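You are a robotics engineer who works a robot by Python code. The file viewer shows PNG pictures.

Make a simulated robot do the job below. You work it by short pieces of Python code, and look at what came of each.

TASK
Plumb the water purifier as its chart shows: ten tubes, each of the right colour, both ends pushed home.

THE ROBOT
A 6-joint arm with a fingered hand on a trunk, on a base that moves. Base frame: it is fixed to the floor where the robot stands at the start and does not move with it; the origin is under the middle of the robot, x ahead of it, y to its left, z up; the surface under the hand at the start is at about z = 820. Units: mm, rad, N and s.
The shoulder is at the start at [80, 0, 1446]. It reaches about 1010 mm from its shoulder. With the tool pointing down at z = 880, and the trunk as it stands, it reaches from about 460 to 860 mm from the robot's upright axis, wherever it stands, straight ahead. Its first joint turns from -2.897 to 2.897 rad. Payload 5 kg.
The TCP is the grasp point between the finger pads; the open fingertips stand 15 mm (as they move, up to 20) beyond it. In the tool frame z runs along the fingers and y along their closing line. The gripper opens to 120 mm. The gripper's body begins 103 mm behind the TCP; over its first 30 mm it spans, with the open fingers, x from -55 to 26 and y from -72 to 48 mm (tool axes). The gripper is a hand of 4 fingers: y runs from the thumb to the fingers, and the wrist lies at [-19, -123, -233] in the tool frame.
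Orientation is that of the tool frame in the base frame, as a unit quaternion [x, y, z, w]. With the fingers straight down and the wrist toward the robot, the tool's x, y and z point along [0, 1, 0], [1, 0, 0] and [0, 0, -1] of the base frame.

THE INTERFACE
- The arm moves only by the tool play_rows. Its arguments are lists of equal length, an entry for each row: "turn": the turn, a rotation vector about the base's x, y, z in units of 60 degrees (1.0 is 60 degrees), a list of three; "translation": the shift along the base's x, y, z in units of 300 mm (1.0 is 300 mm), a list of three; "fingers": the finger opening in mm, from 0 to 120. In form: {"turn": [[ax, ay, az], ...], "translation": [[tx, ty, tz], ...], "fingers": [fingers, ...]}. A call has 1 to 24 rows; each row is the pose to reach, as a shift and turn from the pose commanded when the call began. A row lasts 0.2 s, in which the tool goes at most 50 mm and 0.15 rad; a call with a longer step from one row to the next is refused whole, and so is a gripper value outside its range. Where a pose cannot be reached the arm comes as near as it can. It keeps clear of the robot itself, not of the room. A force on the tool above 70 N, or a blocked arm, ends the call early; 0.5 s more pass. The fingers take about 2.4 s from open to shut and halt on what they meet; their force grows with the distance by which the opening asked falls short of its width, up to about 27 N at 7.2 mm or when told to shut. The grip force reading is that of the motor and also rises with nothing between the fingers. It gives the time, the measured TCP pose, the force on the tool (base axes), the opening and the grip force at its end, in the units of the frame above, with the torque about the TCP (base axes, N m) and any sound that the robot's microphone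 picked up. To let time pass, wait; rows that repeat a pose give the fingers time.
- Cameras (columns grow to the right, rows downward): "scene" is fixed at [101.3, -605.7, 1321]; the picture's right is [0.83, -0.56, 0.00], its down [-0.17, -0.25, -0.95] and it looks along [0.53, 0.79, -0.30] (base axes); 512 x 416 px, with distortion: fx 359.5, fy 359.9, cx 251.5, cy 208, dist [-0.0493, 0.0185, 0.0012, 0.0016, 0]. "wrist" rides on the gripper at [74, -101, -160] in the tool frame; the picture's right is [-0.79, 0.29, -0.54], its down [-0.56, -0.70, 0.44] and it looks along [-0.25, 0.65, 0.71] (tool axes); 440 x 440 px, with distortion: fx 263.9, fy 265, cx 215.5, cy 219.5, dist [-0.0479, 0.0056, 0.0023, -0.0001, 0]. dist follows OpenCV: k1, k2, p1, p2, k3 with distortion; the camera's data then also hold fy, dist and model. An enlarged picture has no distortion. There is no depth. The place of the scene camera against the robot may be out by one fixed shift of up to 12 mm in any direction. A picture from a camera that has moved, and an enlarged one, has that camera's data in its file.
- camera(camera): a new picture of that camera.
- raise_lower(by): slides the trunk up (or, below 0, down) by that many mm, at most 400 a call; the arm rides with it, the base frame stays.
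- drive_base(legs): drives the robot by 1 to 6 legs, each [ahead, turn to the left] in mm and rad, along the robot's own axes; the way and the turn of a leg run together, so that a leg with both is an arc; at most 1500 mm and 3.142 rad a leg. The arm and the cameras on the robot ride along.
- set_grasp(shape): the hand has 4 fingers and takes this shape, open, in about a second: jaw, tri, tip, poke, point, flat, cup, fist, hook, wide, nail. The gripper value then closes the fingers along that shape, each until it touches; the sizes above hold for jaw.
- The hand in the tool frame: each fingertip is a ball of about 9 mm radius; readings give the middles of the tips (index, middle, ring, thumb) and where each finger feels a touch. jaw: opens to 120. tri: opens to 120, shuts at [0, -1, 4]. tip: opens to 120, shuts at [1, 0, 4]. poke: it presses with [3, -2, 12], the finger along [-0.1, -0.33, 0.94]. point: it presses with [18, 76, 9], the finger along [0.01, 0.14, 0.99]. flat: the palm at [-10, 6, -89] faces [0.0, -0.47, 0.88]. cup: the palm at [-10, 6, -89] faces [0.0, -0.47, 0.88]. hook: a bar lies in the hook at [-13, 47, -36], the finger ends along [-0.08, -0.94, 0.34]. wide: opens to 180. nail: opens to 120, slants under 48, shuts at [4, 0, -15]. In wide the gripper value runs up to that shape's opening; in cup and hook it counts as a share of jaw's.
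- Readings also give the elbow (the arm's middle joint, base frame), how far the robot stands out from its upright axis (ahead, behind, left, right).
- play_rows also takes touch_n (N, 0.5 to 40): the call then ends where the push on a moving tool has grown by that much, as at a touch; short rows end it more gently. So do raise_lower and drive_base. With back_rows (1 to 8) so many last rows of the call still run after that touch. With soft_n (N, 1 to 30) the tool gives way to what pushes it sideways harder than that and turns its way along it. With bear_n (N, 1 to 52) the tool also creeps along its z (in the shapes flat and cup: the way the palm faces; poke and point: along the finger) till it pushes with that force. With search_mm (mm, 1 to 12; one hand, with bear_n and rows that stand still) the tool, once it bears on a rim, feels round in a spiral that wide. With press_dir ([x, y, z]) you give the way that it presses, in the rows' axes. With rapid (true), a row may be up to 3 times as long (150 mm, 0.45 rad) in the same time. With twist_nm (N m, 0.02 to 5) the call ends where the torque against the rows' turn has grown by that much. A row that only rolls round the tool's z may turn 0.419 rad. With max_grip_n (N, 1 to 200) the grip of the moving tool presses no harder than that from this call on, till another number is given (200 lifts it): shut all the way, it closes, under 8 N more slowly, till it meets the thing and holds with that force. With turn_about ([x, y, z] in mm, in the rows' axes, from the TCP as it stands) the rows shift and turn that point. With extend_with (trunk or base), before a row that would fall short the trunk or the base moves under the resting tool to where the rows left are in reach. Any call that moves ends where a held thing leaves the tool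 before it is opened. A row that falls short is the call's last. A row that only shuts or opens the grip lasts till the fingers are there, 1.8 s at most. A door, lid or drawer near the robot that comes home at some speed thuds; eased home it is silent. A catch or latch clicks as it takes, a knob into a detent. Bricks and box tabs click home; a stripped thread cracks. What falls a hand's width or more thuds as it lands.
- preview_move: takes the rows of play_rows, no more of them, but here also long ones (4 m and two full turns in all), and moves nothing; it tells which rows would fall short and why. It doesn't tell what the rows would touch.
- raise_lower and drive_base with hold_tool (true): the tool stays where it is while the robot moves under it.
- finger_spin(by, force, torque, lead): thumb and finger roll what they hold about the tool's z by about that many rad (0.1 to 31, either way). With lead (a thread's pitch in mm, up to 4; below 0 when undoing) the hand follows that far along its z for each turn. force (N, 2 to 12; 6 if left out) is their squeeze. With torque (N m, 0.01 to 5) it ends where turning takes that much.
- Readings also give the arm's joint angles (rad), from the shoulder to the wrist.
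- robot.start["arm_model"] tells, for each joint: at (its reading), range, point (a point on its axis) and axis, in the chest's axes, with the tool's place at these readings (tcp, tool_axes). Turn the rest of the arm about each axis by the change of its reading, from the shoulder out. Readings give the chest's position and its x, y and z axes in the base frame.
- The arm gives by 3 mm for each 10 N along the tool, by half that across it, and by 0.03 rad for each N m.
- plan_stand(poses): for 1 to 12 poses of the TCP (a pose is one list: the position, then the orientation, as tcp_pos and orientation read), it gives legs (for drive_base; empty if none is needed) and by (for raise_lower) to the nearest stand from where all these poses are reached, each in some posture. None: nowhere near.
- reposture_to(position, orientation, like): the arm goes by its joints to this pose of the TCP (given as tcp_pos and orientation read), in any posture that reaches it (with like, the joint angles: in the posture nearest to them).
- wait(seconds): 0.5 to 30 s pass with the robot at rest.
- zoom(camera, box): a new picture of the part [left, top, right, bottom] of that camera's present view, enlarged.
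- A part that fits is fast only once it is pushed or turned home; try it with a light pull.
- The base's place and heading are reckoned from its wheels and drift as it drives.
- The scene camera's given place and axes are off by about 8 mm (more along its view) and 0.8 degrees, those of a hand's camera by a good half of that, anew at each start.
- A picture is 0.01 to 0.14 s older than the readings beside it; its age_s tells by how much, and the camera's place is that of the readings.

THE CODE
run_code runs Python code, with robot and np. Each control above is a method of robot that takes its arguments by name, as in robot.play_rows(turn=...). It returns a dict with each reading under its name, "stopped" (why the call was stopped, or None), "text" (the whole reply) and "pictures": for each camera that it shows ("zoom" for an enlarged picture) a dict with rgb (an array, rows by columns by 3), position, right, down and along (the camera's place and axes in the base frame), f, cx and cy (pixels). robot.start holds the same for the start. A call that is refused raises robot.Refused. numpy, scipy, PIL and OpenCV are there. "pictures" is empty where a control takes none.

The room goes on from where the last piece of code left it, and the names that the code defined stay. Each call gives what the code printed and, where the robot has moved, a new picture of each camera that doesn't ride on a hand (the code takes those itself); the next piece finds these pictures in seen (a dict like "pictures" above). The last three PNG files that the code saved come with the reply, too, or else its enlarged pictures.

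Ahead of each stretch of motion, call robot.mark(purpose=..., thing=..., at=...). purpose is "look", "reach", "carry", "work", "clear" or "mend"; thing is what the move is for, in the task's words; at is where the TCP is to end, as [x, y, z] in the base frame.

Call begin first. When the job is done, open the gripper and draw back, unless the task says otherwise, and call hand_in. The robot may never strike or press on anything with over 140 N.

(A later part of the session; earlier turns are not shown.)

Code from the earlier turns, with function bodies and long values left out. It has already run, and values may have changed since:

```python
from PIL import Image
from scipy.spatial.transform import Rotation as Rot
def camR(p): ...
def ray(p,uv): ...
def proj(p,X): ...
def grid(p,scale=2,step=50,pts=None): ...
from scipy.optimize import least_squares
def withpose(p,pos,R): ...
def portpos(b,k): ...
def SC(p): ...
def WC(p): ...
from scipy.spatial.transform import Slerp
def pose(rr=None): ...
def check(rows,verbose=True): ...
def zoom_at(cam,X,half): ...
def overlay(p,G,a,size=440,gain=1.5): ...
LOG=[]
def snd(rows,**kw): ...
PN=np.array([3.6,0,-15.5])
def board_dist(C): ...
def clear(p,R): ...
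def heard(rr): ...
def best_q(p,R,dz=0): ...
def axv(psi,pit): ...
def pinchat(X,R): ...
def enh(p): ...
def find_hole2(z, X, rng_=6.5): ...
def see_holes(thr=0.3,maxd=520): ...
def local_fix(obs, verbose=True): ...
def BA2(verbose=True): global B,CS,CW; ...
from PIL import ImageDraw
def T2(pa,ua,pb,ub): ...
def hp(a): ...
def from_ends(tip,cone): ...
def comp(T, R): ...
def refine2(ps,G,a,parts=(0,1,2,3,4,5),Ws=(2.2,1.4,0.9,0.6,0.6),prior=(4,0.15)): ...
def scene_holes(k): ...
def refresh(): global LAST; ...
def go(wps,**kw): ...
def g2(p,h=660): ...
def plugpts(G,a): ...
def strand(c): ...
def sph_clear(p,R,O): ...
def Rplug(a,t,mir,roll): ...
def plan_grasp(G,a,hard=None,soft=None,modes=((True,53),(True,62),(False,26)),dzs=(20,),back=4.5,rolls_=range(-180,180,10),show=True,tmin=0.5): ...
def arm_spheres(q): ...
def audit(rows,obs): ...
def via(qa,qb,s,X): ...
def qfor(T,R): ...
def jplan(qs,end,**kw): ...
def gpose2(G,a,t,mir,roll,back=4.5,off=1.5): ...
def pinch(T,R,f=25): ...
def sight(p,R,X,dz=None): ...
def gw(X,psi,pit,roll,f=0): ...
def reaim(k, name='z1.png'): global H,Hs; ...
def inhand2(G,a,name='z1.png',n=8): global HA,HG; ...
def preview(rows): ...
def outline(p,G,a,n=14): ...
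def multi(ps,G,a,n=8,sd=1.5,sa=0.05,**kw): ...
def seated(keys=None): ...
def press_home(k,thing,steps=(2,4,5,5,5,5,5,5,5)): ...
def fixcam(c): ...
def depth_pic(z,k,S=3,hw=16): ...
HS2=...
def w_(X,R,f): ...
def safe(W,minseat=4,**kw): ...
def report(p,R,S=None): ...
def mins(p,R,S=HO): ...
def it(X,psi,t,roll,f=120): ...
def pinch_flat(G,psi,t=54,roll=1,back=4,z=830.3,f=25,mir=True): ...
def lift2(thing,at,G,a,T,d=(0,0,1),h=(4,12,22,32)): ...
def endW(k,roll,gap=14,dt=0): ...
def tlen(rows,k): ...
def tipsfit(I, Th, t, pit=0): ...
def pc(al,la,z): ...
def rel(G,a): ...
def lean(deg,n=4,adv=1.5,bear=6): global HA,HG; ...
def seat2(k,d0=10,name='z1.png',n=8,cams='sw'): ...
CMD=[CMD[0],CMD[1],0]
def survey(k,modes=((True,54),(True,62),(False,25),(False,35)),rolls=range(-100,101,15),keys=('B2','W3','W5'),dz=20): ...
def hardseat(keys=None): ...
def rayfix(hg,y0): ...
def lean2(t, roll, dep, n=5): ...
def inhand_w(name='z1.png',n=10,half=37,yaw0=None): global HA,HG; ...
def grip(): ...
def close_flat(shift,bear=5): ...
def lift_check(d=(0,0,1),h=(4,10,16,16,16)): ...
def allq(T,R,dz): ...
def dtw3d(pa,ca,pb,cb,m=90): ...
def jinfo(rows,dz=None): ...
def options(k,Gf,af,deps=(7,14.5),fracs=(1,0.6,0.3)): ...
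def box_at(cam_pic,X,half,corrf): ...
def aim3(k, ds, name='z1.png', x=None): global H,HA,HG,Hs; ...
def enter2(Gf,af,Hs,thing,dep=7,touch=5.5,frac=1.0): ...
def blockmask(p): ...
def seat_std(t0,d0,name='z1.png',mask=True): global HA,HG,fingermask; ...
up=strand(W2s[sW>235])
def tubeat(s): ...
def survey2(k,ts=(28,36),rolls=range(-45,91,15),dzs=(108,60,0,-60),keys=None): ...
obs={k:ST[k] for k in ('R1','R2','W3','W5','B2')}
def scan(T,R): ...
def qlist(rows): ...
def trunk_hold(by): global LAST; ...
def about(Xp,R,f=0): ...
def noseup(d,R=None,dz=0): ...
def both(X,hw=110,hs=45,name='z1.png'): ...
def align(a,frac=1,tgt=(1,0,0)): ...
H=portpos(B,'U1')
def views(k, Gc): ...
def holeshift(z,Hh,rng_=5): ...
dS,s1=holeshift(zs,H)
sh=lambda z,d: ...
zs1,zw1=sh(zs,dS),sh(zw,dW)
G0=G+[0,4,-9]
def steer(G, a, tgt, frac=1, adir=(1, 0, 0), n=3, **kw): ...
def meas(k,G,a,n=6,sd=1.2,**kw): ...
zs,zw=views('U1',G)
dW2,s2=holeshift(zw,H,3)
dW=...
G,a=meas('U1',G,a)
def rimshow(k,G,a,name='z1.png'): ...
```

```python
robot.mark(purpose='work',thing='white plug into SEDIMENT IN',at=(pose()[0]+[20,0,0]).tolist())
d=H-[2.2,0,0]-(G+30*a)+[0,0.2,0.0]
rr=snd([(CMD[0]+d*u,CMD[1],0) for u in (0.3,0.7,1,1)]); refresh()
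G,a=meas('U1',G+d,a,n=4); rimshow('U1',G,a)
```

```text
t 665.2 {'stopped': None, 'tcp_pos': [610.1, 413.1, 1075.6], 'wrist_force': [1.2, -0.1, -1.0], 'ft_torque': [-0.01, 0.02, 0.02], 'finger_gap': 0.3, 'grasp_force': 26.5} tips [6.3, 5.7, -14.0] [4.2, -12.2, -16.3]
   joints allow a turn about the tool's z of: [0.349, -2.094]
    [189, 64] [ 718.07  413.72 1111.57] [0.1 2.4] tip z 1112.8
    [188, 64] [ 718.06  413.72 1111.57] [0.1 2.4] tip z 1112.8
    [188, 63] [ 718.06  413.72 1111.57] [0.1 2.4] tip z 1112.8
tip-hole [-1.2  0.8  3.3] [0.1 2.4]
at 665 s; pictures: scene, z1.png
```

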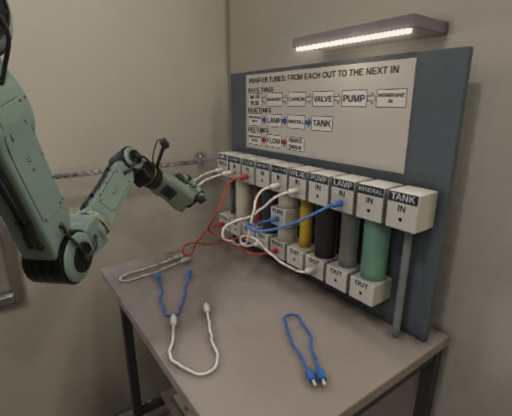

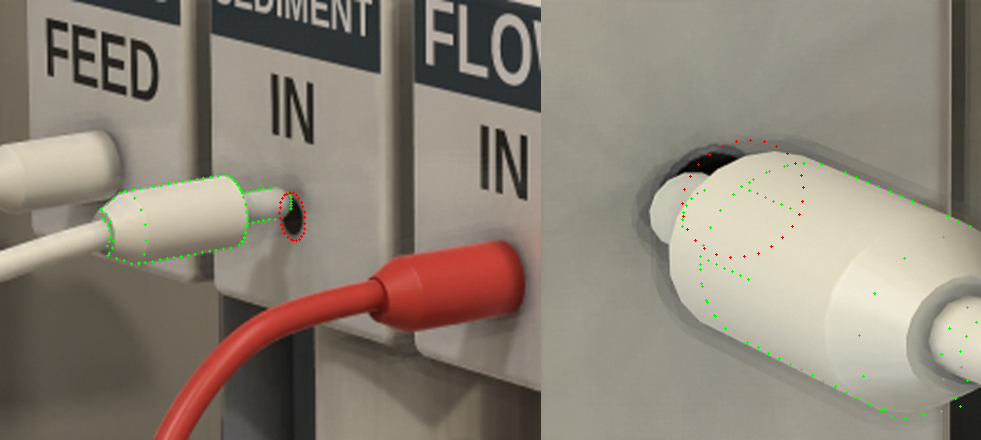

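```python
d=np.array([-0.5,-0.5,-3.0])
rr=snd([(CMD[0]+d*u,CMD[1],0) for u in (0.5,1,1)]); refresh()
def meas2(k,G,a,n=4):
    # scene camera fixed by the hole; the wrist camera's shift is fitted on other holes
    Hh=portpos(B,k); ob=[o for o in see_holes(thr=0.7) if o[0]!=k]; p_,R_=pose(); x=local_fix(ob) if ob else np.zeros(6); Q=Rot.from_rotvec(x[3:]).as_matrix()
    zs,zw=views(k,G); zw=withpose(zw,p_+x[:3]+Q@(np.array(zw['position'])-p_),Q@camR(zw))
    G,a=multi([sh(zs,dS),zw],G,a,n=n,sd=1.2); print('tip-hole',(G+30*a-Hh).round(1),np.round(hp(a),1)); return G,a
G,a=meas2('U1',G+d,a); rimshow('U1',G,a)
```

```text
t 665.9 {'stopped': None, 'tcp_pos': [610.2, 413.9, 1072.0], 'wrist_force': [0.3, 0.1, 0.2], 'ft_torque': [-0.01, 0.04, -0.03], 'finger_gap': 0.3, 'grasp_force': 26.6} tips [6.3, 5.7, -14.0] [4.2, -12.2, -16.3]
   joints allow a turn about the tool's z of: [0.349, -1.92]
holes [('U3', 1.46, [-0.1, -0.1]), ('L1', 1.23, [0.2, 0.2])] fix [-0.88 -0.53  0.74] [-0.03  0.08 -0.07] sd [1.04 0.98 0.68]
    [178, 147] [ 716.89  411.72 1108.89] [0.5 2.5] tip z 1110.2
    [178, 147] [ 716.89  411.72 1108.89] [0.5 2.5] tip z 1110.2
    [178, 147] [ 716.88  411.72 1108.89] [0.5 2.5] tip z 1110.2
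tip-hole [-2.3 -1.   0.7] [0.5 2.5]
at 666 s; pictures: scene, z1.png
```

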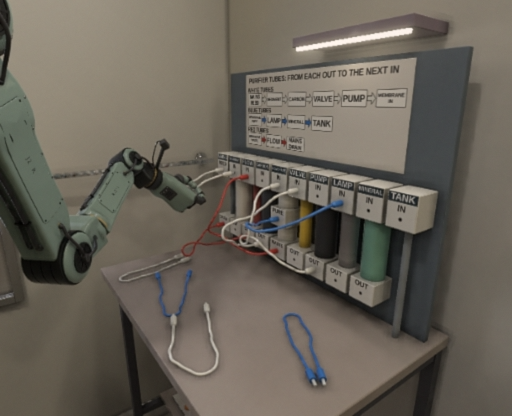

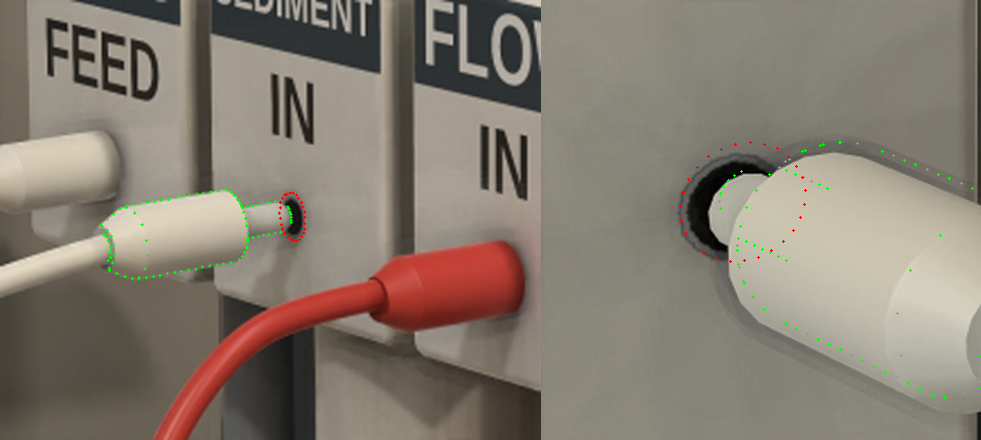

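```python
p0=CMD[0].copy(); l=np.array([0,0.5,-0.3])
rr=snd([(p0+l+[x,0,0.04*x],CMD[1],0) for x in (2,4.5,7,9.5,12,12)]); refresh()
G,a=meas2('U1',G+[10,1,-0.5],a,n=6); rimshow('U1',G,a)
```

```text
t 667.5 {'stopped': None, 'tcp_pos': [621.3, 413.5, 1071.8], 'wrist_force': [-0.8, -0.2, 0.0], 'ft_torque': [0.02, -0.03, -0.01], 'finger_gap': 0.3, 'grasp_force': 27.1} tips [6.3, 5.7, -14.0] [4.2, -12.2, -16.3]
   joints allow a turn about the tool's z of: [0.349, -1.92]
holes [('U3', 1.46, [-0.1, -0.1]), ('L1', 1.22, [0.0, 0.1])] fix [-0.15 -0.07  0.66] [-0.02 -0.03  0.02] sd [0.98 0.92 0.62]
    [47, 83] [ 731.57  415.45 1107.69] [1.5 6.6] tip z 1111.2
    [46, 81] [ 731.6   415.46 1107.67] [1.5 6.6] tip z 1111.1
    [56, 67] [ 731.91  416.69 1107.56] [-3.7  6.1] tip z 1110.7
tip-hole [12.2  3.2  1.6] [1.5 6.6]
at 668 s; pictures: scene, z1.png
```

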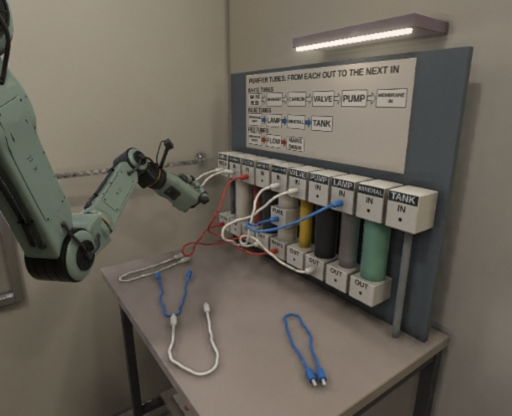

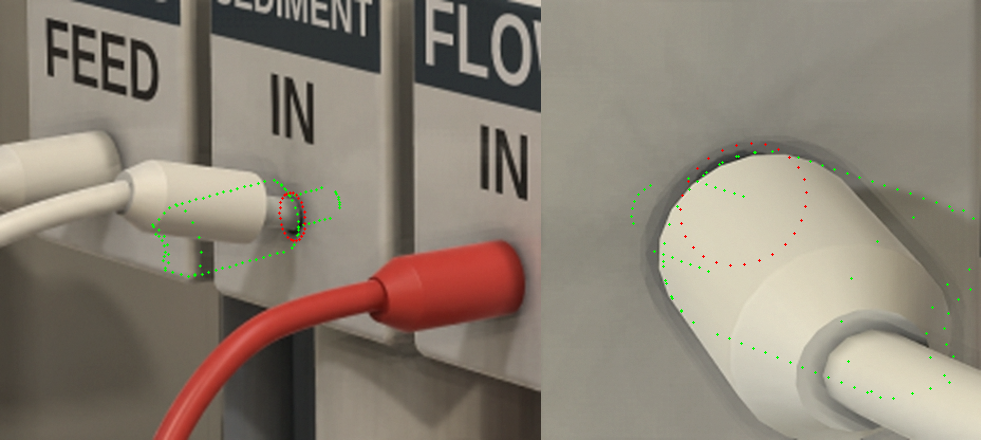

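```python
def meas3(k,inits,fixw=True,show=True):
    Hh=portpos(B,k); p_,R_=pose(); x=np.zeros(6)
    if fixw:
        ob=[o for o in see_holes(thr=0.7) if o[0]!=k]; x=local_fix(ob,False) if ob else x
    Q=Rot.from_rotvec(x[3:]).as_matrix(); zs=sh(SC(zoom_at('scene',Hh-[20,0,0],16)),dS); zw=WC(zoom_at('wrist',Hh-[20,0,0],37)); zw=withpose(zw,p_+x[:3]+Q@(np.array(zw['position'])-p_),Q@camR(zw))
    out=[]
    for dep,psi,pit in inits:
        a=axv(psi,pit); out.append(refine2([zs,zw],Hh-(30-dep)*a,a,parts=(0,1,3,5),Ws=(3,2,1.3,0.9,0.6,0.6)))
    out.sort(key=lambda o:-sum(o[2]))
    for G,a,ng in out[:3]: print(ng,'depth %.1f'%((G+30*a)[0]-Hh[0]),'at face',(G+a*(Hh[0]-G[0])/a[0]-Hh)[1:].round(1),'heading/pitch',np.round(hp(a),1))
    G,a,_=out[0]; Image.fromarray(np.hstack([np.array(overlay(p,G,a,gain=1.2)) for p in (zs,zw)])).save('z1.png'); return G,a
G,a=meas3('U1',[(d,ps,pt) for d in (2,5) for ps in (-10,0) for pt in (-20,-10)])
zw,zs=both(G-[40,0,0],hw=110,hs=30,name='z2.png'); p_,R_=pose(); print('pinch-hole',p_+R_@PN-H)
```

```text
[144, 133] depth 2.6 at face [-0.1  0.7] heading/pitch [ -1.1 -11.9]
[144, 131] depth 2.6 at face [-0.1  0.7] heading/pitch [ -1.1 -11.9]
[144, 131] depth 2.6 at face [-0.1  0.7] heading/pitch [ -1.1 -11.9]
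pinch-hole [-136.86   -9.71  -33.78]
at 668 s; pictures: z1.png, z2.png
```

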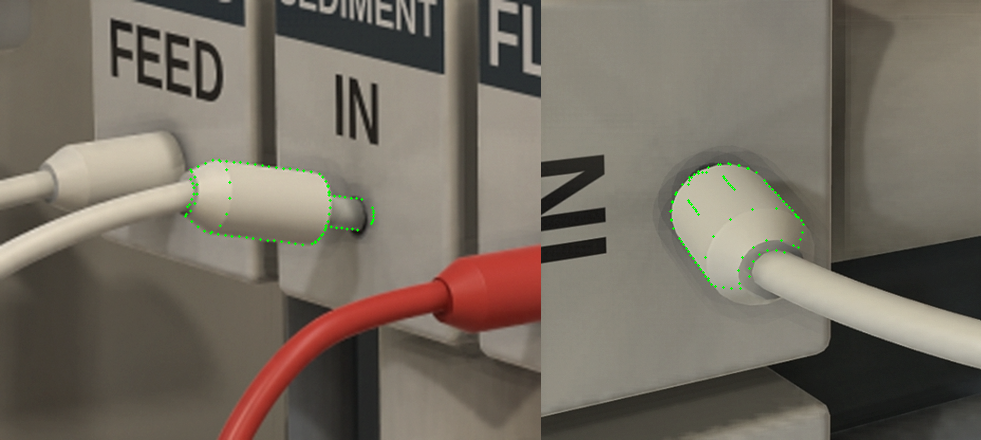

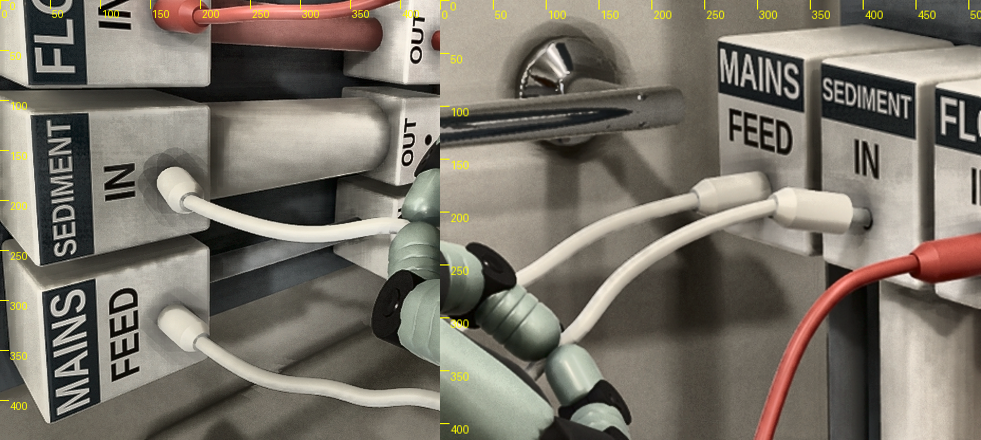

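```python
c=dtw3d(zs,[(114,314),(130,288),(150,262),(180,236),(210,218),(250,202),(285,192),(298,190)],zw,[(395,226),(370,229),(340,233),(300,234),(260,229),(220,216),(190,203)]); print((c[::9]-H).round(1))
Pp=p_+R_@PN-H; cone=G-14*a-H; tipc=G+30*a-H
pts=np.vstack([Pp,(c-H)[12:-8:8],cone]); xz=pts[:,[0,2]]
s_=np.r_[0,np.cumsum(np.linalg.norm(np.diff(pts,axis=0),axis=1))]; L=s_[-1]; print('free length',L)
N=12; cf=[np.polyfit(s_,xz[:,i],3) for i in range(2)]; nodes=np.array([np.polyval(cf[i],np.linspace(0,L,N+1)) for i in range(2)]).T; nodes+=np.linspace(1,0,N+1)[:,None]*(xz[0]-nodes[0])+np.linspace(0,1,N+1)[:,None]*(xz[-1]-nodes[-1])
nodes=np.vstack([nodes,tipc[[0,2]]]); seg=np.diff(nodes,axis=0); ls=np.linalg.norm(seg,axis=1); th=np.arctan2(seg[:,1],seg[:,0]); print(np.degrees(th).round())
def shape(P0,th): return np.vstack([P0,P0+np.cumsum(np.c_[ls*np.cos(th),ls*np.sin(th)],axis=0)])
# free shape: remove a tip load
def free(x):
    r=nodes[-1]-nodes[:-1]; dk=-(r[:,0]*x[1]-r[:,1]*x[0])*1e-4-x[2]*1e-2; return th+np.cumsum(dk)
tgt=np.array([-2.3+11.1,0.7-0.2])
sol=least_squares(lambda x:np.r_[shape(nodes[0],free(x))[-1]-tgt,(np.degrees(free(x)[-1])-2.5),0.3*x[2]],np.zeros(3)); th0=free(sol.x); print(sol.x,sol.fun,np.degrees(th0).round())
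k0=np.diff(np.r_[0,th0])
def solve(dx,dz,dth,dep):
    P0=nodes[0]+[dx,dz]
    f=lambda t:np.r_[(np.diff(np.r_[np.radians(dth),t])-k0)*30,(shape(P0,t)[-1]-[dep,0])*3]
    s=least_squares(f,th0); t=s.x; F=-(shape(P0,t)[-1]-[dep,0])*9; return np.degrees(t[-1]),np.degrees(t[0]),F
print('now',solve(0,0,0,2.6))
for dth in (0,-15,-30,-40):
  for dz in (0,10,20,28,34):
    # find the x at which the axial force vanishes
    xs=np.arange(-20,5,0.5); r=[solve(x,dz,dth,2.6) for x in xs]; i=int(np.argmin([abs(q[2][0]) for q in r])); 
    print(dth,dz,'x0 %.1f pitch %.1f launch %.0f Fz %.3f'%(xs[i],r[i][0],r[i][1],r[i][2][1]),'| +2mm: pitch %.1f F'%r[i+4][0],r[i+4][2].round(3))
```

```text
length 93, miss max 2.7
[[-131.    -9.3  -23.5]
 [-127.6   -9.2  -18.5]
 [-122.2   -7.5  -13.5]
 [-116.3   -5.7   -8.9]
 [-109.7   -4.3   -4.7]
 [-102.2   -2.7   -1. ]
 [ -94.2   -1.8    2.5]
 [ -85.1   -1.2    5.6]
 [ -75.7   -1.3    8.2]
 [ -66.2   -1.5   10.1]
 [ -56.5   -1.6   11.5]]
free length 113.33543358203931
[ 59.  51.  44.  37.  30.  25.  19.  14.   9.   5.   0.  -4. -12.]
[-47.6   -2.43  -1.3 ] [ 1.45  0.48 -0.53 -0.39] [53. 40. 30. 22. 16. 12. 10.  8.  7.  7.  6.  6.  2.]
now (np.float64(-11.077362697821872), np.float64(59.31501819096955), array([-4.45, -0.35]))
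0 0 x0 -8.0 pitch 1.9 launch 52 Fz 0.037 | +2mm: pitch -1.8 F [-1.96 -0.23]
0 10 x0 -8.5 pitch -4.1 launch 52 Fz -0.083 | +2mm: pitch -7.6 F [-1.99 -0.14]
0 20 x0 -9.0 pitch -8.7 launch 51 Fz -0.137 | +2mm: pitch -12.1 F [-1.53 -0.08]
0 28 x0 -8.5 pitch -13.0 launch 51 Fz -0.190 | +2mm: pitch -16.2 F [-1.42 -0.05]
0 34 x0 -8.0 pitch -15.9 launch 51 Fz -0.247 | +2mm: pitch -19.1 F [-1.23 -0.05]
-15 0 x0 -11.0 pitch 7.1 launch 40 Fz 0.345 | +2mm: pitch 1.9 F [-3.91 -0.32]
-15 10 x0 -12.0 pitch 1.3 launch 40 Fz 0.148 | +2mm: pitch -3.6 F [-3.54 -0.05]
-15 20 x0 -12.5 pitch -3.9 launch 39 Fz 0.111 | +2mm: pitch -8.4 F [-3.01  0.14]
-15 28 x0 -12.5 pitch -7.7 launch 38 Fz 0.066 | +2mm: pitch -12.0 F [-2.54  0.24]
-15 34 x0 -12.0 pitch -11.0 launch 38 Fz 0.042 | +2mm: pitch -15.1 F [-2.37  0.29]
-30 0 x0 -12.5 pitch 12.1 launch 27 Fz 0.783 | +2mm: pitch 5.2 F [-8.74 -1.01]
-30 10 x0 -14.0 pitch 7.1 launch 27 Fz 0.448 | +2mm: pitch -0.1 F [-7.13 -0.24]
-30 20 x0 -15.0 pitch 2.1 launch 26 Fz 0.402 | +2mm: pitch -4.3 F [-5.82  0.23]
-30 28 x0 -15.0 pitch -2.3 launch 26 Fz 0.316 | +2mm: pitch -8.5 F [-5.12  0.51]
-30 34 x0 -15.0 pitch -5.0 launch 25 Fz 0.254 | +2mm: pitch -10.7 F [-4.41  0.63]
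-40 0 x0 -12.5 pitch 15.7 launch 19 Fz 0.818 | +2mm: pitch 4.6 F [-13.46  -1.84]
-40 10 x0 -14.5 pitch 10.4 launch 19 Fz 0.782 | +2mm: pitch 17.4 F [-4.88 -0.29]
-40 20 x0 -15.5 pitch 5.7 launch 18 Fz 0.539 | +2mm: pitch -3.5 F [-9.61  0.17]
-40 28 x0 -16.0 pitch 1.6 launch 17 Fz 0.498 | +2mm: pitch -6.1 F [-8.41  0.63]
-40 34 x0 -16.0 pitch -1.4 launch 17 Fz 0.421 | +2mm: pitch -8.6 F [-7.45  0.89]
at 668 s; pictures: none, as the robot has not moved
```

```python
p_,R_=pose(); ct=(c-p_)@R_; print(ct[[0,5,10,15,20,30]].round(1))
dd=ct[3]-ct[20]; dd/=np.linalg.norm(dd); M0=np.array([5.2,-3.2,-15.2]); PV=ct[3]+((M0-ct[3])@dd)*dd; print('pivot',PV,dd)
Xv0=p_+R_@PV; Rv0=R_.copy(); print(Xv0-H)
def flat(dth,dz,dx,dy=0):
    R=Rot.from_euler('Y',-dth,degrees=True).as_matrix()@Rv0; T=Xv0+[dx,dy,dz]-R@PV; Tc,Rc=T+Cd,Cr@R; return (Tc,Rc,0)
Cd=CMD[0]-p_; Cr=CMD[1]@R_.T
for w in (flat(-22,12,-10),flat(-45,26,-13.5),flat(-45,30,-3)): print(best_q(w[0],w[1],0),np.round(clear(w[0],w[1])),scan(w[0],w[1]))
```

```text
[[ 13.3  -5.8 -12.1]
 [ 15.9  -7.2 -11.8]
 [ 19.   -8.8  -9.6]
 [ 21.9 -10.4  -7.1]
 [ 24.8 -11.9  -4.3]
 [ 30.7 -14.4   1.3]]
pivot [  7.52  -2.72 -17.83] [-0.73  0.39 -0.57]
[-137.5   -11.64  -28.87]
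([-0.79, 0.44, 1.79, -0.3, -1.69, 2.76], 0.25) [222. 141. 193.] {}
([-0.69, 0.65, 1.63, -0.02, -2.05, 2.8], -0.04) [250. 132. 193.] {}
([-0.68, 0.67, 1.6, -0.02, -2.04, 2.79], -0.03) [254. 122. 193.] {}
at 668 s; pictures: none, as the robot has not moved
```

```python
PV=np.array([6.5,-3,-15.]); Xv0=p_+R_@PV
rows=[flat(-30*u,4*u,-9*u) for u in (0.08,0.25,0.45,0.65,0.83,0.96,1,1)]; assert check(rows)
rr=snd(rows); refresh()
G,a=meas3('U1',[(d,0,pt) for d in (2,5,8) for pt in (-8,0,6)])
zw,zs=both(G-[40,0,0],hw=110,hs=30,name='z2.png')
```

```text
rows 8 ik True joint margin 0.16 max dq 0.12 q [-0.75  0.5   1.73 -0.2  -1.8   2.76] clear table/board/wall [198. 127. 193.]
t 669.2 {'stopped': None, 'tcp_pos': [607.6, 412.7, 1072.8], 'wrist_force': [0.3, 0.2, -0.8], 'ft_torque': [0.0, 0.0, -0.01], 'finger_gap': 0.3, 'grasp_force': 27.2} tips [6.3, 5.7, -14.0] [4.2, -12.2, -16.3]
   joints allow a turn about the tool's z of: [0.175, -2.269]
[126, 114] depth 2.1 at face [ 0.1 -0.4] heading/pitch [ 2.1 12.7]
[40, 62] depth 5.0 at face [ 0.8 -2.7] heading/pitch [4.4 5.8]
[49, 48] depth 8.3 at face [ 0.4 -1.1] heading/pitch [ 3.  10.3]
at 670 s; pictures: scene, z1.png, z2.png
```

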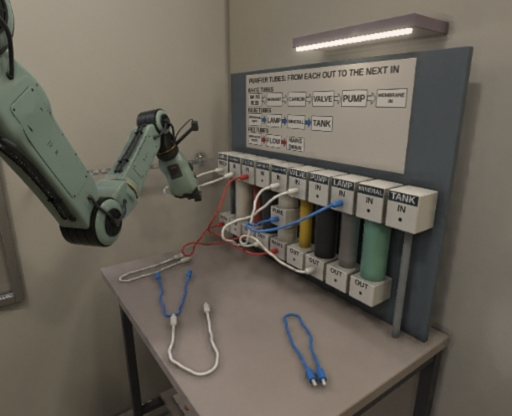

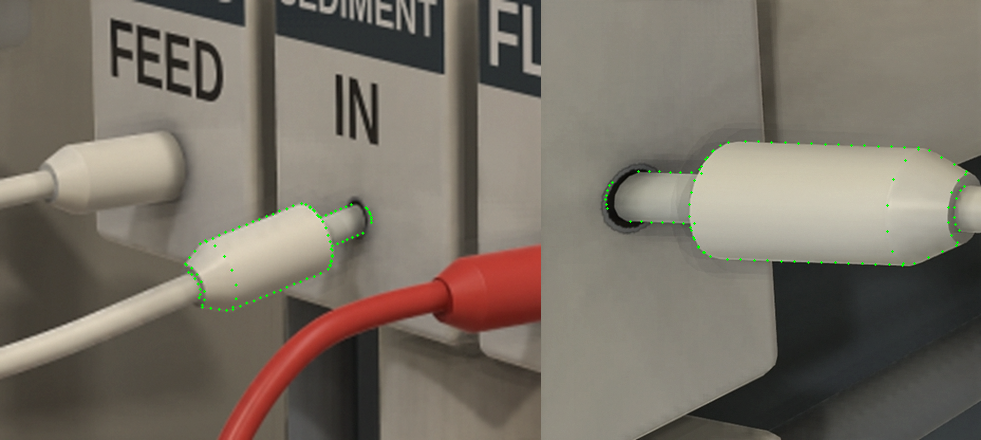

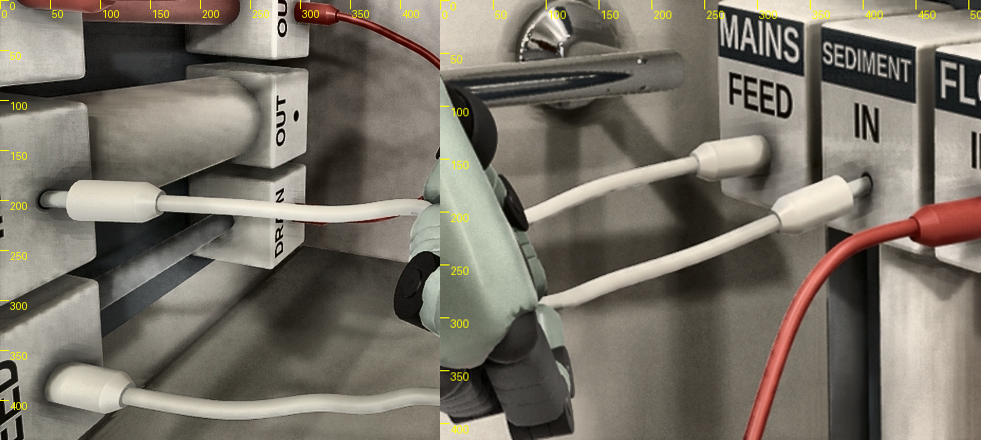

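```python
rows=[flat(-30-5*u,4+20*u,-9+2.0*u*u) for u in (0.12,0.35,0.6,0.8,0.93,1,1)]; assert check(rows)
rr=snd(rows); refresh()
G,a=meas3('U1',[(d,0,pt) for d in (2,5,8) for pt in (-8,0,6)])
zw,zs=both(G-[40,0,0],hw=110,hs=30,name='z2.png'); p_,R_=pose(); print(p_+R_@PV-H)
```

```text
rows 7 ik True joint margin 0.10 max dq 0.03 q [-0.72  0.57  1.71 -0.14 -1.91  2.76] clear table/board/wall [224. 130. 193.]
t 671.1 {'stopped': None, 'tcp_pos': [608.0, 414.3, 1091.1], 'wrist_force': [-1.8, 0.0, -0.1], 'ft_torque': [0.03, -0.01, 0.0], 'finger_gap': 0.3, 'grasp_force': 27.2} tips [6.3, 5.7, -14.0] [4.2, -12.2, -16.3]
   joints allow a turn about the tool's z of: [0.175, -2.269]
[44, 104] depth 0.8 at face [-0.8  1.3] heading/pitch [-1.1 11.2]
[23, 46] depth 1.9 at face [-0.  -1.3] heading/pitch [ 3.5 -2.3]
[32, 35] depth 7.9 at face [-0.9  1.8] heading/pitch [-1.3 12.1]
[-142.69   -9.94   -5.36]
at 671 s; pictures: scene, z1.png, z2.png
```

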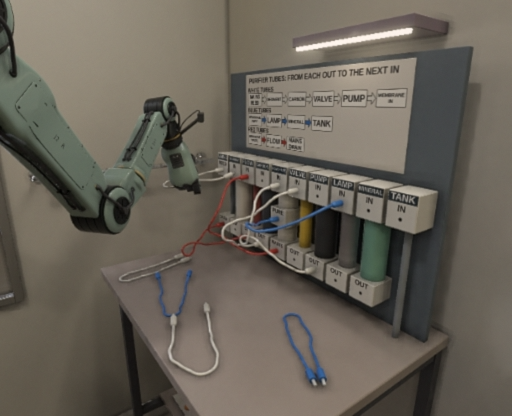

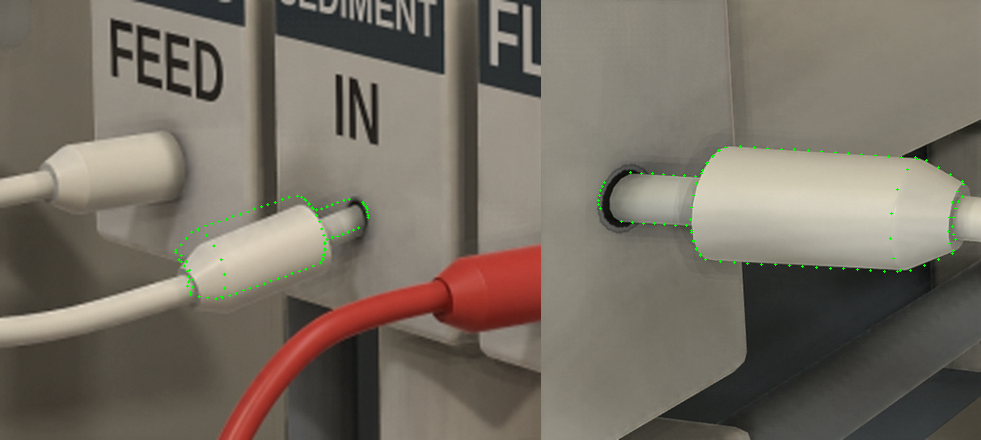

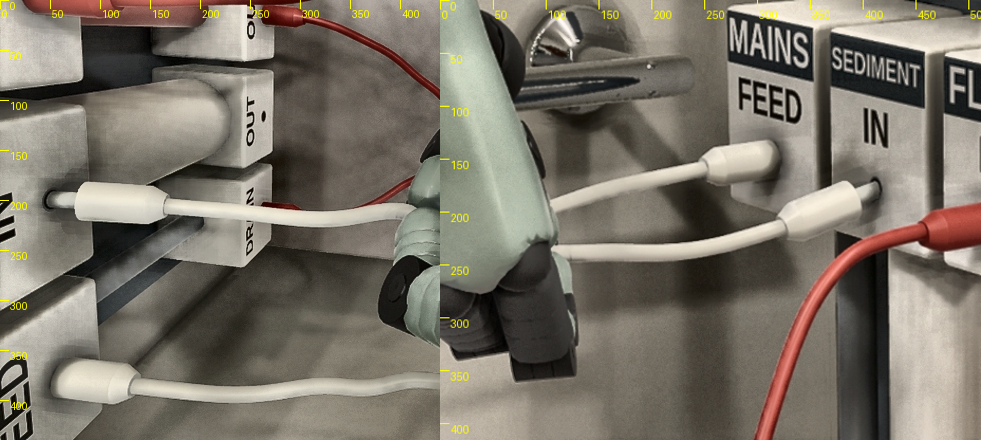

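```python
idx=[i for i,(r,_,_) in enumerate(LOG) if heard(r)]; print(idx,len(LOG))
for i in idx:
    print('---')
    for j in range(max(0,i-5),i+1):
        r=LOG[j][0]; print(j,r['time'],np.round(r['tcp_pos'],1),r['wrist_force'],r.get('mean force'),(r['stopped'] or '')[:50],r['finger_gap'])
```

```text
[33, 41, 49, 62, 72, 81, 94, 101, 157, 167, 192] 205
---
28 66.2 [733.7 339.7 898.1] [1.3, -0.6, -0.4] [-0.11, -0.12, 0.0]  23.0
29 71.1 [729.7 341.5 894.8] [0.1, -1.2, -0.1] [0.06, -0.5, 0.28]  6.9
30 72.5 [731.8 341.1 897.3] [-8.5, -3.0, -3.6] [-7.97, -3.05, -4.01]  6.8
31 74.5 [717.6 340.5 896. ] [0.5, 0.9, -0.7] None  20.4
32 75.5 [721.3 341.5 896.5] [-0.4, 0.7, -0.2] None  10.2
33 77.2 [726.7 341.6 896.6] [-15.7, -0.1, 2.2] [-10.38, -0.51, 0.41]  6.2
---
36 80.4 [725.2 341.9 897.3] [-0.1, -0.1, 0.8] None  22.2
37 85.3 [674.8 455.8 815.4] [-1.3, 0.7, 2.0] None  25.2
38 86.7 [674.4 455.9 814.9] [0.2, 0.7, 2.8] [-0.61, 0.17, 3.36]  10.3
39 88.0 [672.4 455.4 840.5] [-0.5, -0.5, -0.7] None  5.8
40 95.7 [725.  499.1 907.3] [-3.3, -1.2, 1.0] None  2.2
41 97.4 [735.5 497.4 905.5] [-16.6, -4.6, 5.6] [-10.36, -2.91, 2.86]  2.2
---
44 110.0 [646.1 425.7 818.1] [2.3, 0.8, 5.1] [2.68, 0.64, 6.94]  8.1
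45 111.7 [645.4 425.5 858.2] [-0.4, 0.8, 0.2] None  6.3
46 118.5 [ 716.4  497.1 1108.9] [-1.0, -0.4, -0.9] None stopped in row 6: the force on the tool changed by 5.1
47 127.4 [ 724.9  496.7 1104.2] [1.8, -0.3, -0.5] None stopped in row 6: the force on the tool changed by 3.1
48 129.0 [ 731.1  497.1 1104.2] [-16.4, -2.4, -1.4] [-15.06, -1.96, -0.85]  3.1
49 131.4 [ 735.4  497.2 1105.6] [-11.6, -1.1, 0.8] None  2.0
---
57 159.6 [449.4 123.1 836.4] [-0.3, 0.3, -0.2] [0.0, -0.44, 0.47]  29.6
58 163.1 [629.5 216.6 814.7] [-0.8, -0.1, 3.5] None  25.3
59 165.0 [628.3 216.9 813.7] [-0.4, 1.1, 2.5] [-0.42, 0.35, 2.83]  10.4
60 166.3 [628.6 216.4 843.2] [0.2, -0.1, -0.6] None  7.6
61 171.3 [728.5 267.5 904.7] [-2.4, 0.0, -1.3] None  5.4
62 173.0 [734.3 267.3 905.6] [-8.3, 0.3, 0.1] [-10.37, -0.43, -0.03]  5.1
---
67 184.9 [505.4 369.3 837.5] [0.6, -0.3, 0.9] None  65.7
68 186.6 [512.9 379.  823.7] [0.3, -0.6, 0.2] None  28.4
69 190.3 [511.7 382.7 814.3] [-1.5, -0.4, 4.8] [-0.47, -0.36, 1.86]  8.6
70 191.9 [510.7 382.4 841.3] [-0.3, -0.5, -0.6] None  5.4
71 200.2 [ 727.7  117.  1104. ] [-3.7, 0.6, -2.2] None  4.5
72 202.1 [ 734.1  115.5 1103. ] [-9.3, -0.9, -2.6] [-11.38, -0.5, -2.17]  4.5
---
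76 211.6 [536.3  89.8 818.7] [0.7, -0.9, 0.0] [0.39, -0.05, 0.61]  8.7
77 212.9 [535.7  90.9 850.8] [-0.1, 0.1, 0.1] None  7.2
78 229.4 [ 730.2  199.2 1010.4] [-4.7, 2.0, -1.0] None  6.8
79 231.1 [ 732.3  198.2 1010.2] [-13.4, 1.0, 0.9] [-13.66, 0.92, -0.38]  6.9
80 233.7 [ 733.   197.8 1010.5] [-14.1, 0.4, 0.7] None  7.0
81 239.0 [ 736.5  197.6 1013.5] [-9.3, 2.7, -4.8] [-9.42, 1.94, -4.64]  6.8
---
89 276.2 [564.4 -88.7 830.7] [0.2, -0.3, 0.2] [0.34, -0.12, 0.15]  25.9
90 278.2 [570.5 -83.5 826.2] [1.3, -0.4, 3.3] [0.7, -0.5, 2.22]  12.7
91 279.7 [569.  -81.7 855.7] [1.1, -0.3, -0.3] None  6.8
92 286.1 [ 743.1  -51.3 1104.5] [-4.2, 1.0, -1.8] None  6.2
93 288.0 [ 747.7  -50.6 1104.3] [-12.3, 2.0, -1.0] [-11.31, 1.73, -1.73]  6.7
94 290.6 [ 751.9  -50.7 1105.3] [-14.7, 0.2, 1.7] None  7.9
---
96 292.1 [ 749.4  -51.5 1103.9] [0.1, 0.2, -0.4] None  8.3
97 303.5 [561.9  82.2 836.8] [-0.3, -0.4, 0.6] [-0.04, 0.11, -0.15]  8.3
98 305.2 [542.1  70.6 851.5] [-0.4, 0.6, 0.0] None  5.4
99 322.1 [736.9  29.5 908.3] [-3.3, -0.4, 1.4] None  4.6
100 323.8 [742.2  30.  908.9] [-13.7, -1.1, 2.0] [-12.16, -1.62, 2.29]  5.5
101 326.2 [746.7  28.5 910.3] [-14.9, -1.8, 3.3] None  5.8
---
152 466.3 [ 742.5  180.2 1107.7] [-14.2, -0.3, 0.5] [-13.13, -0.23, 0.46]  8.6
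153 468.7 [ 746.5  181.3 1110. ] [-14.0, 2.1, 3.2] None  7.3
154 470.8 [ 746.6  172.7 1102.5] [-0.3, -0.5, 0.5] None  21.0
155 473.1 [ 741.8  177.7 1102.3] [0.3, 0.8, 0.1] [-0.21, 0.4, 0.26]  8.6
156 474.0 [ 741.7  176.7 1102.5] [-1.6, -1.2, 0.7] [-0.78, -0.07, 0.0]  6.5
157 475.9 [ 748.4  177.3 1102.3] [-15.3, -2.5, -0.1] [-13.0, -1.68, -0.04]  7.8
---
162 492.0 [736.1 189.2 902.7] [-1.8, -1.2, -1.2] None  4.9
163 493.4 [739.1 189.3 903.8] [-4.8, 4.6, -5.6] None  4.8
164 494.8 [742.4 185.2 907.7] [-3.5, 4.4, -1.0] None  5.3
165 495.7 [742.5 185.5 907.5] [-2.9, 2.3, -1.0] None  4.0
166 497.5 [745.1 185.7 907.9] [-13.2, 2.8, -0.5] [-12.71, 2.11, -0.43]  4.8
167 499.3 [748.5 185.7 908.9] [-15.0, -0.8, -0.6] [-12.99, -0.2, -1.37]  4.8
---
187 636.6 [ 714.3  345.9 1087.6] [-2.6, -0.8, 0.3] None stopped in row 5: the force on the tool changed by 4.5
188 638.3 [ 717.5  342.  1093.8] [-4.4, -0.1, -2.2] None  3.9
189 639.0 [ 717.8  341.8 1093.7] [-2.9, 0.8, -2.4] [-3.45, -0.03, -1.95]  4.1
190 640.4 [ 723.7  339.5 1096. ] [-4.0, -0.7, -1.9] [-2.46, 0.32, -1.4]  3.7
191 641.1 [ 723.8  339.8 1096. ] [-2.4, -0.5, -1.6] [-2.72, -0.21, -1.07]  3.5
192 643.1 [ 730.7  340.1 1096.5] [-13.7, -0.8, -0.5] [-11.15, -0.65, -1.0]  3.9
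at 671 s; pictures: none, as the robot has not moved
```

```python
for G_ in ([731,424,952],):
  for psi,pit in ((-12,0),(-5,0),(-12,-10),(-12,10)):
    for t in (28,35):
      for roll in (15,30,45,60):
        R=Rplug(axv(psi,pit),t,False,roll); T=pinchat(np.array(G_)-[2,0,0],R); C=T+HS2[:,:3]@R.T; b=board_dist(C)-HS2[:,3]
        qs=[(dz,q[1]) for dz in (50,0,-50) for q in [best_q(T,R,dz)] if q]
        if qs: print(psi,pit,t,roll,np.round(clear(T,R)),scan(T,R),'own %.0f(%d)'%sph_clear(T,R,up),qs)
```

```text
-12 0 28 30 [105.  13. 107.] {} own 6(15) [(-50, 0.2)]
-12 0 28 45 [ 97.  20. 163.] {'R1': '20(3)', 'seat': '25(3)'} own 40(15) [(50, 0.15), (0, 0.2), (-50, 0.24)]
-12 0 28 60 [ 86.  19. 215.] {'R1': '17(3)', 'R2': '14(15)', 'seat': '21(18)'} own 71(15) [(50, 0.21), (0, 0.22), (-50, 0.23)]
-12 0 35 30 [100.  22.  95.] {} own -1(15) [(-50, 0.08)]
-12 0 35 45 [ 93.  21. 147.] {'R1': '21(3)', 'seat': '27(3)'} own 30(15) [(50, -0.02), (0, 0.06), (-50, 0.11)]
-12 0 35 60 [ 85.  20. 198.] {'R1': '18(26)', 'R2': '25(18)', 'seat': '27(3)'} own 59(15) [(50, 0.03), (0, 0.07), (-50, 0.09)]
-5 0 28 30 [105.  14. 122.] {} own 17(15) [(0, 0.28), (-50, 0.36)]
-5 0 28 45 [ 97.  16. 179.] {'R1': '19(3)', 'R2': '28(15)', 'seat': '20(3)'} own 51(15) [(50, 0.31), (0, 0.35), (-50, 0.38)]
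-5 0 28 60 [ 86.  15. 229.] {'R1': '15(26)', 'R2': '0(15)', 'seat': '16(18)'} own 82(15) [(50, 0.39), (0, 0.39), (-50, 0.39)]
-5 0 35 30 [100.  17. 112.] {} own 11(15) [(0, 0.15), (-50, 0.25)]
-5 0 35 45 [ 93.  17. 165.] {'R1': '19(3)', 'seat': '22(3)'} own 42(15) [(50, 0.16), (0, 0.22), (-50, 0.26)]
-5 0 35 60 [ 85.  16. 216.] {'R1': '15(26)', 'R2': '15(15)', 'seat': '21(3)'} own 72(15) [(50, 0.21), (0, 0.23), (-50, 0.25)]
-12 -10 28 45 [102. -10. 171.] {'R1': '23(3)', 'R2': '27(15)', 'seat': '28(3)'} own 44(15) [(0, 0.25), (-50, 0.27)]
-12 -10 28 60 [ 89.   4. 217.] {'R1': '18(3)', 'R2': '1(15)', 'seat': '13(18)'} own 75(15) [(50, 0.27), (0, 0.25), (-50, 0.24)]
-12 -10 35 45 [102.  10. 155.] {'R1': '24(3)'} own 33(15) [(0, 0.12), (-50, 0.16)]
-12 -10 35 60 [ 88.  16. 205.] {'R1': '19(3)', 'R2': '18(15)', 'seat': '17(18)'} own 62(15) [(50, 0.1), (0, 0.11), (-50, 0.12)]
-12 10 28 30 [ 97.  19. 100.] {} own 3(15) [(0, 0.01), (-50, 0.14)]
-12 10 28 45 [ 90.  16. 156.] {'R1': '19(3)', 'seat': '22(3)'} own 36(15) [(50, 0.05), (0, 0.13), (-50, 0.19)]
-12 10 28 60 [ 84.  14. 209.] {'R1': '13(26)', 'R2': '24(15)', 'seat': '19(3)'} own 67(15) [(50, 0.13), (0, 0.18), (-50, 0.21)]
-12 10 35 30 [92. 20. 88.] {} own -6(15) [(-50, 0.0)]
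-12 10 35 45 [ 86.  17. 140.] {'R1': '18(3)', 'seat': '24(3)'} own 25(15) [(50, -0.13), (0, -0.03), (-50, 0.05)]
-12 10 35 60 [ 81.  15. 192.] {'R1': '13(26)', 'seat': '23(3)'} own 55(15) [(50, -0.08), (0, -0.01), (-50, 0.05)]
at 671 s; pictures: none, as the robot has not moved
```

```python
robot.mark(purpose='mend',thing='free plug of the MAINS FEED tube: rest it on the SEDIMENT OUT ledge to regrip its sleeve',at=[610,425,970])
W=[about([596,405,1085],noseup(36,dz=1)),about([588,412,1040],noseup(42,dz=1)),about([588,416,1000],noseup(45,dz=1))]
rows=safe(W,vmax=22); audit(rows,obs); rr=go(W,vmax=22,wmax=0.08)
p_,R_=pose(); X1=p_+R_@PN
zw,zs=both(X1+[90,0,-20],hw=110,hs=35)
```

```text
rows 8 ik True joint margin 0.13 max dq 0.09 q [-0.75  0.29  1.71 -0.15 -1.37  2.79] clear table/board/wall [129. 133. 194.]
seated plugs 108.8 board 133.3
audit (mm,row,part) {'R1': (60, 7, 11), 'R2': (41, 6, 3), 'W3': (141, 4, 4), 'W5': (164, 7, 4), 'B2': (188, 4, 4), 'seat': (119, 0, 5)} forearm low 1030
rows 9 ik True joint margin 0.12 max dq 0.09 q [-0.75  0.29  1.71 -0.15 -1.37  2.79] clear table/board/wall [129. 132. 194.]
t 673.4 {'stopped': None, 'tcp_pos': [593.5, 428.6, 993.7], 'wrist_force': [0.7, -0.4, 0.2], 'ft_torque': [-0.02, 0.07, -0.05], 'finger_gap': 0.3, 'grasp_force': 27.0} tips [6.2, 4.7, -15.2] [3.2, -12.1, -16.9]
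   joints allow a turn about the tool's z of: [0.349, -2.094]
settled by [ 1.05  0.59 -0.11]
at 674 s; pictures: scene, z1.png
```

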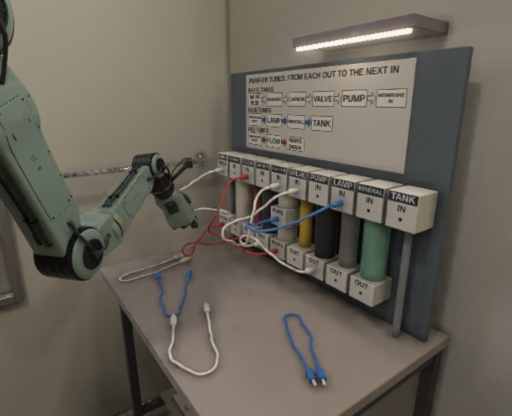

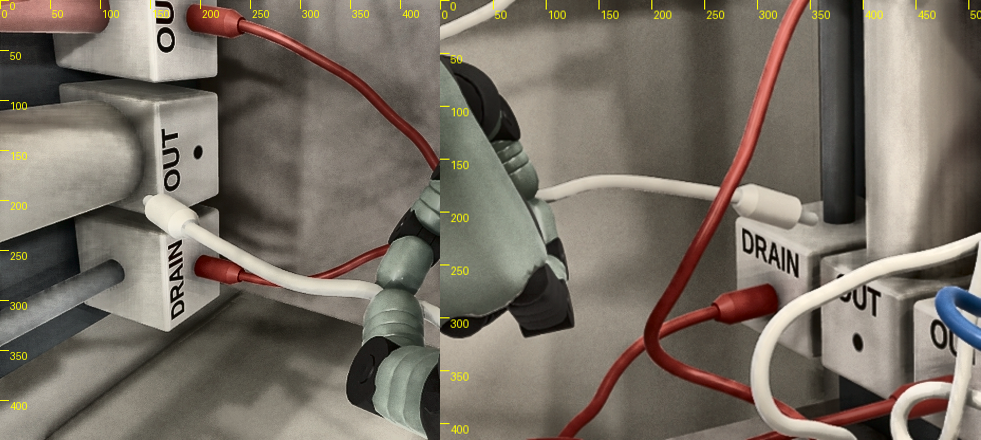

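```python
tip=T2(zs,(357,207),zw,(143,198)); cone=T2(zs,(279,181),zw,(193,228)); print(tip,cone)
G,a=from_ends(tip,cone); G,a=inhand2(G,a); print(G,hp(a),'tip',G+30*a)
Hl=portpos(B,'L1'); print(Hl)
zs=SC(zoom_at('scene',Hl+[0,10,45],16)); zw=WC(zoom_at('wrist',Hl+[0,10,45],45))
th=np.linspace(np.pi/2,3*np.pi/2,13); pts=np.vstack([np.c_[Hl[0]+35+28*np.cos(th),Hl[1]+28*np.sin(th),946+0*th],[[Hl[0],Hl[1]+y,946] for y in (-35,-18,0,18,35)]])
Image.fromarray(np.hstack([np.array(grid(dict(rgb=enh(zw)),1,50,proj(zw,pts))),np.array(grid(dict(rgb=enh(zs)),1,50,proj(zs,pts)).resize((541,440)))])).save('z2.png')
```

```text
[734.4 421.7 968.3   0.2] [690.1 419.7 988.2   1.2]
    [187, 80] [87.03 22.56 67.83] [50.43 23.66]
    [187, 79] [87.04 22.56 67.83] [50.47 23.66]
    [184, 76] [87.04 22.56 67.83] [50.45 23.66]
[706.07 421.84 979.61] (0.9788361743702763, -23.463843775328264) tip [733.59 422.31 967.67]
[749.2  412.99 909.44]
at 674 s; pictures: z1.png, z2.png
```

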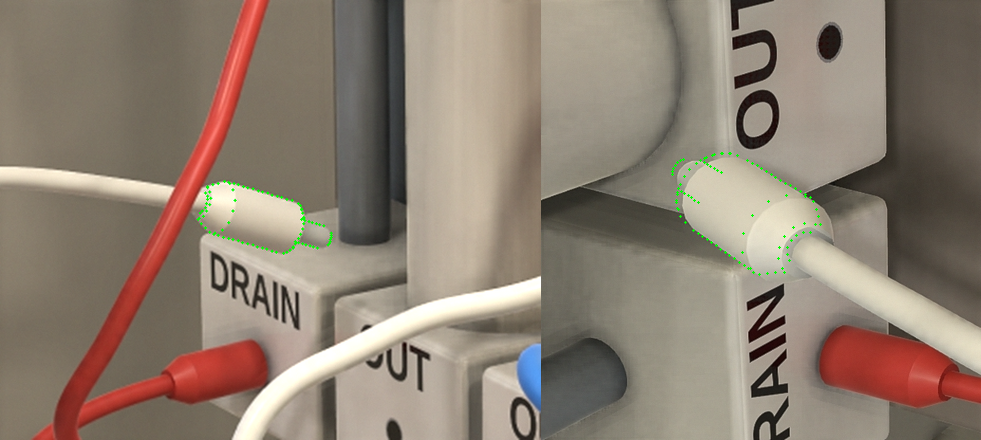

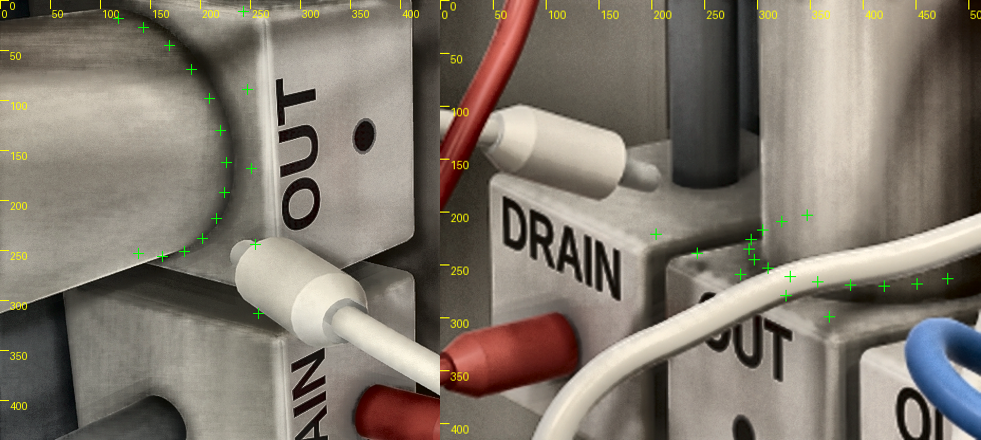

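```python
p_,R_=pose(); X1=p_+R_@PN; print(X1)
W=[about(X1+[14,-2,-9],noseup(45,dz=1)),about(X1+[23,-2,-21],noseup(44,dz=1)),about(X1+[22,2,-36],noseup(36,dz=1))]
W=[(*comp(w[0],w[1]),0) for w in W]
rows=safe(W,vmax=9,wmax=0.05); rr=go(W,vmax=9,wmax=0.05)
p_,R_=pose(); print(p_+R_@PN)
zw,zs=both(np.array([720,420,950.]),hw=70,hs=25)
```

```text
[587.87 416.2  999.88]
rows 9 ik True joint margin 0.21 max dq 0.03 q [-0.69  0.38  1.53 -0.02 -1.41  2.76] clear table/board/wall [ 97. 131. 232.]
seated plugs 103.3 board 130.9
rows 9 ik True joint margin 0.21 max dq 0.03 q [-0.69  0.38  1.53 -0.02 -1.41  2.76] clear table/board/wall [ 97. 131. 232.]
t 675.7 {'stopped': None, 'tcp_pos': [614.9, 431.1, 956.5], 'wrist_force': [-0.4, -0.1, 0.4], 'ft_torque': [-0.02, 0.02, 0.01], 'finger_gap': 0.3, 'grasp_force': 27.4} tips [6.2, 4.7, -15.2] [3.2, -12.1, -16.9]
   joints allow a turn about the tool's z of: [0.349, -1.92]
settled by [ 1.82 -0.2   0.67]
[611.15 417.92 964.49]
at 676 s; pictures: scene, z1.png
```

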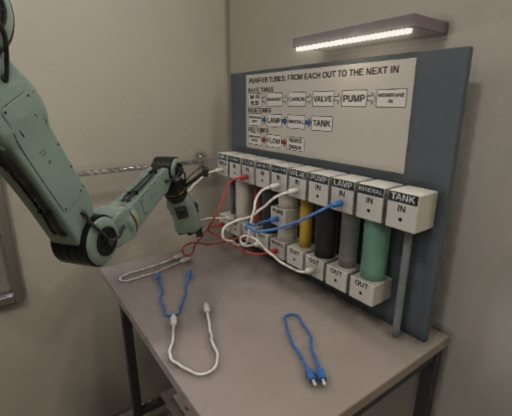

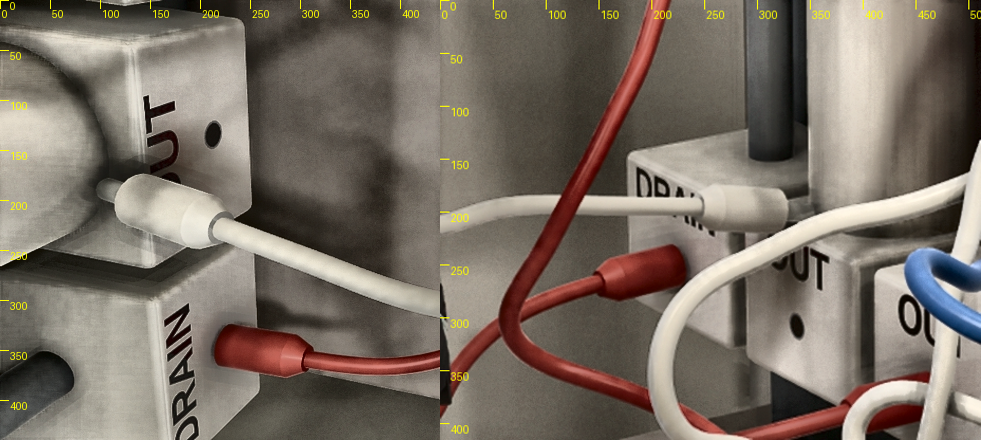

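```python
p0=CMD[0].copy(); Ra=CMD[1].copy(); d=np.array([1.0,20,-12]); Xp=p0+Ra@PN
rows=[]
for u in (0.15,0.45,0.75,0.95,1):
    R=Rot.from_euler('Y',8*u,degrees=True).as_matrix()@Ra; rows.append((Xp+u*d-R@PN,R,0))
rows+= [(rows[-1][0],rows[-1][1],26)]*2
assert check(rows); rr=snd(rows); refresh()
zw,zs=both(np.array([690,430,950.]),hw=120,hs=40)
```

```text
rows 7 ik True joint margin 0.22 max dq 0.04 q [-0.68  0.47  1.4   0.06 -1.47  2.79] clear table/board/wall [ 88. 115. 212.]
t 677.8 {'stopped': None, 'tcp_pos': [613.8, 451.1, 943.5], 'wrist_force': [-0.1, -0.2, -0.1], 'ft_torque': [-0.05, 0.01, 0.03], 'finger_gap': 28.0, 'grasp_force': 0.1} tips [4.0, 22.6, -15.3] [3.3, -24.5, -16.9]
   mean force: [0.07, -0.06, 0.3] | joints allow a turn about the tool's z of: [0.349, -2.094]
at 678 s; pictures: scene, z1.png
```

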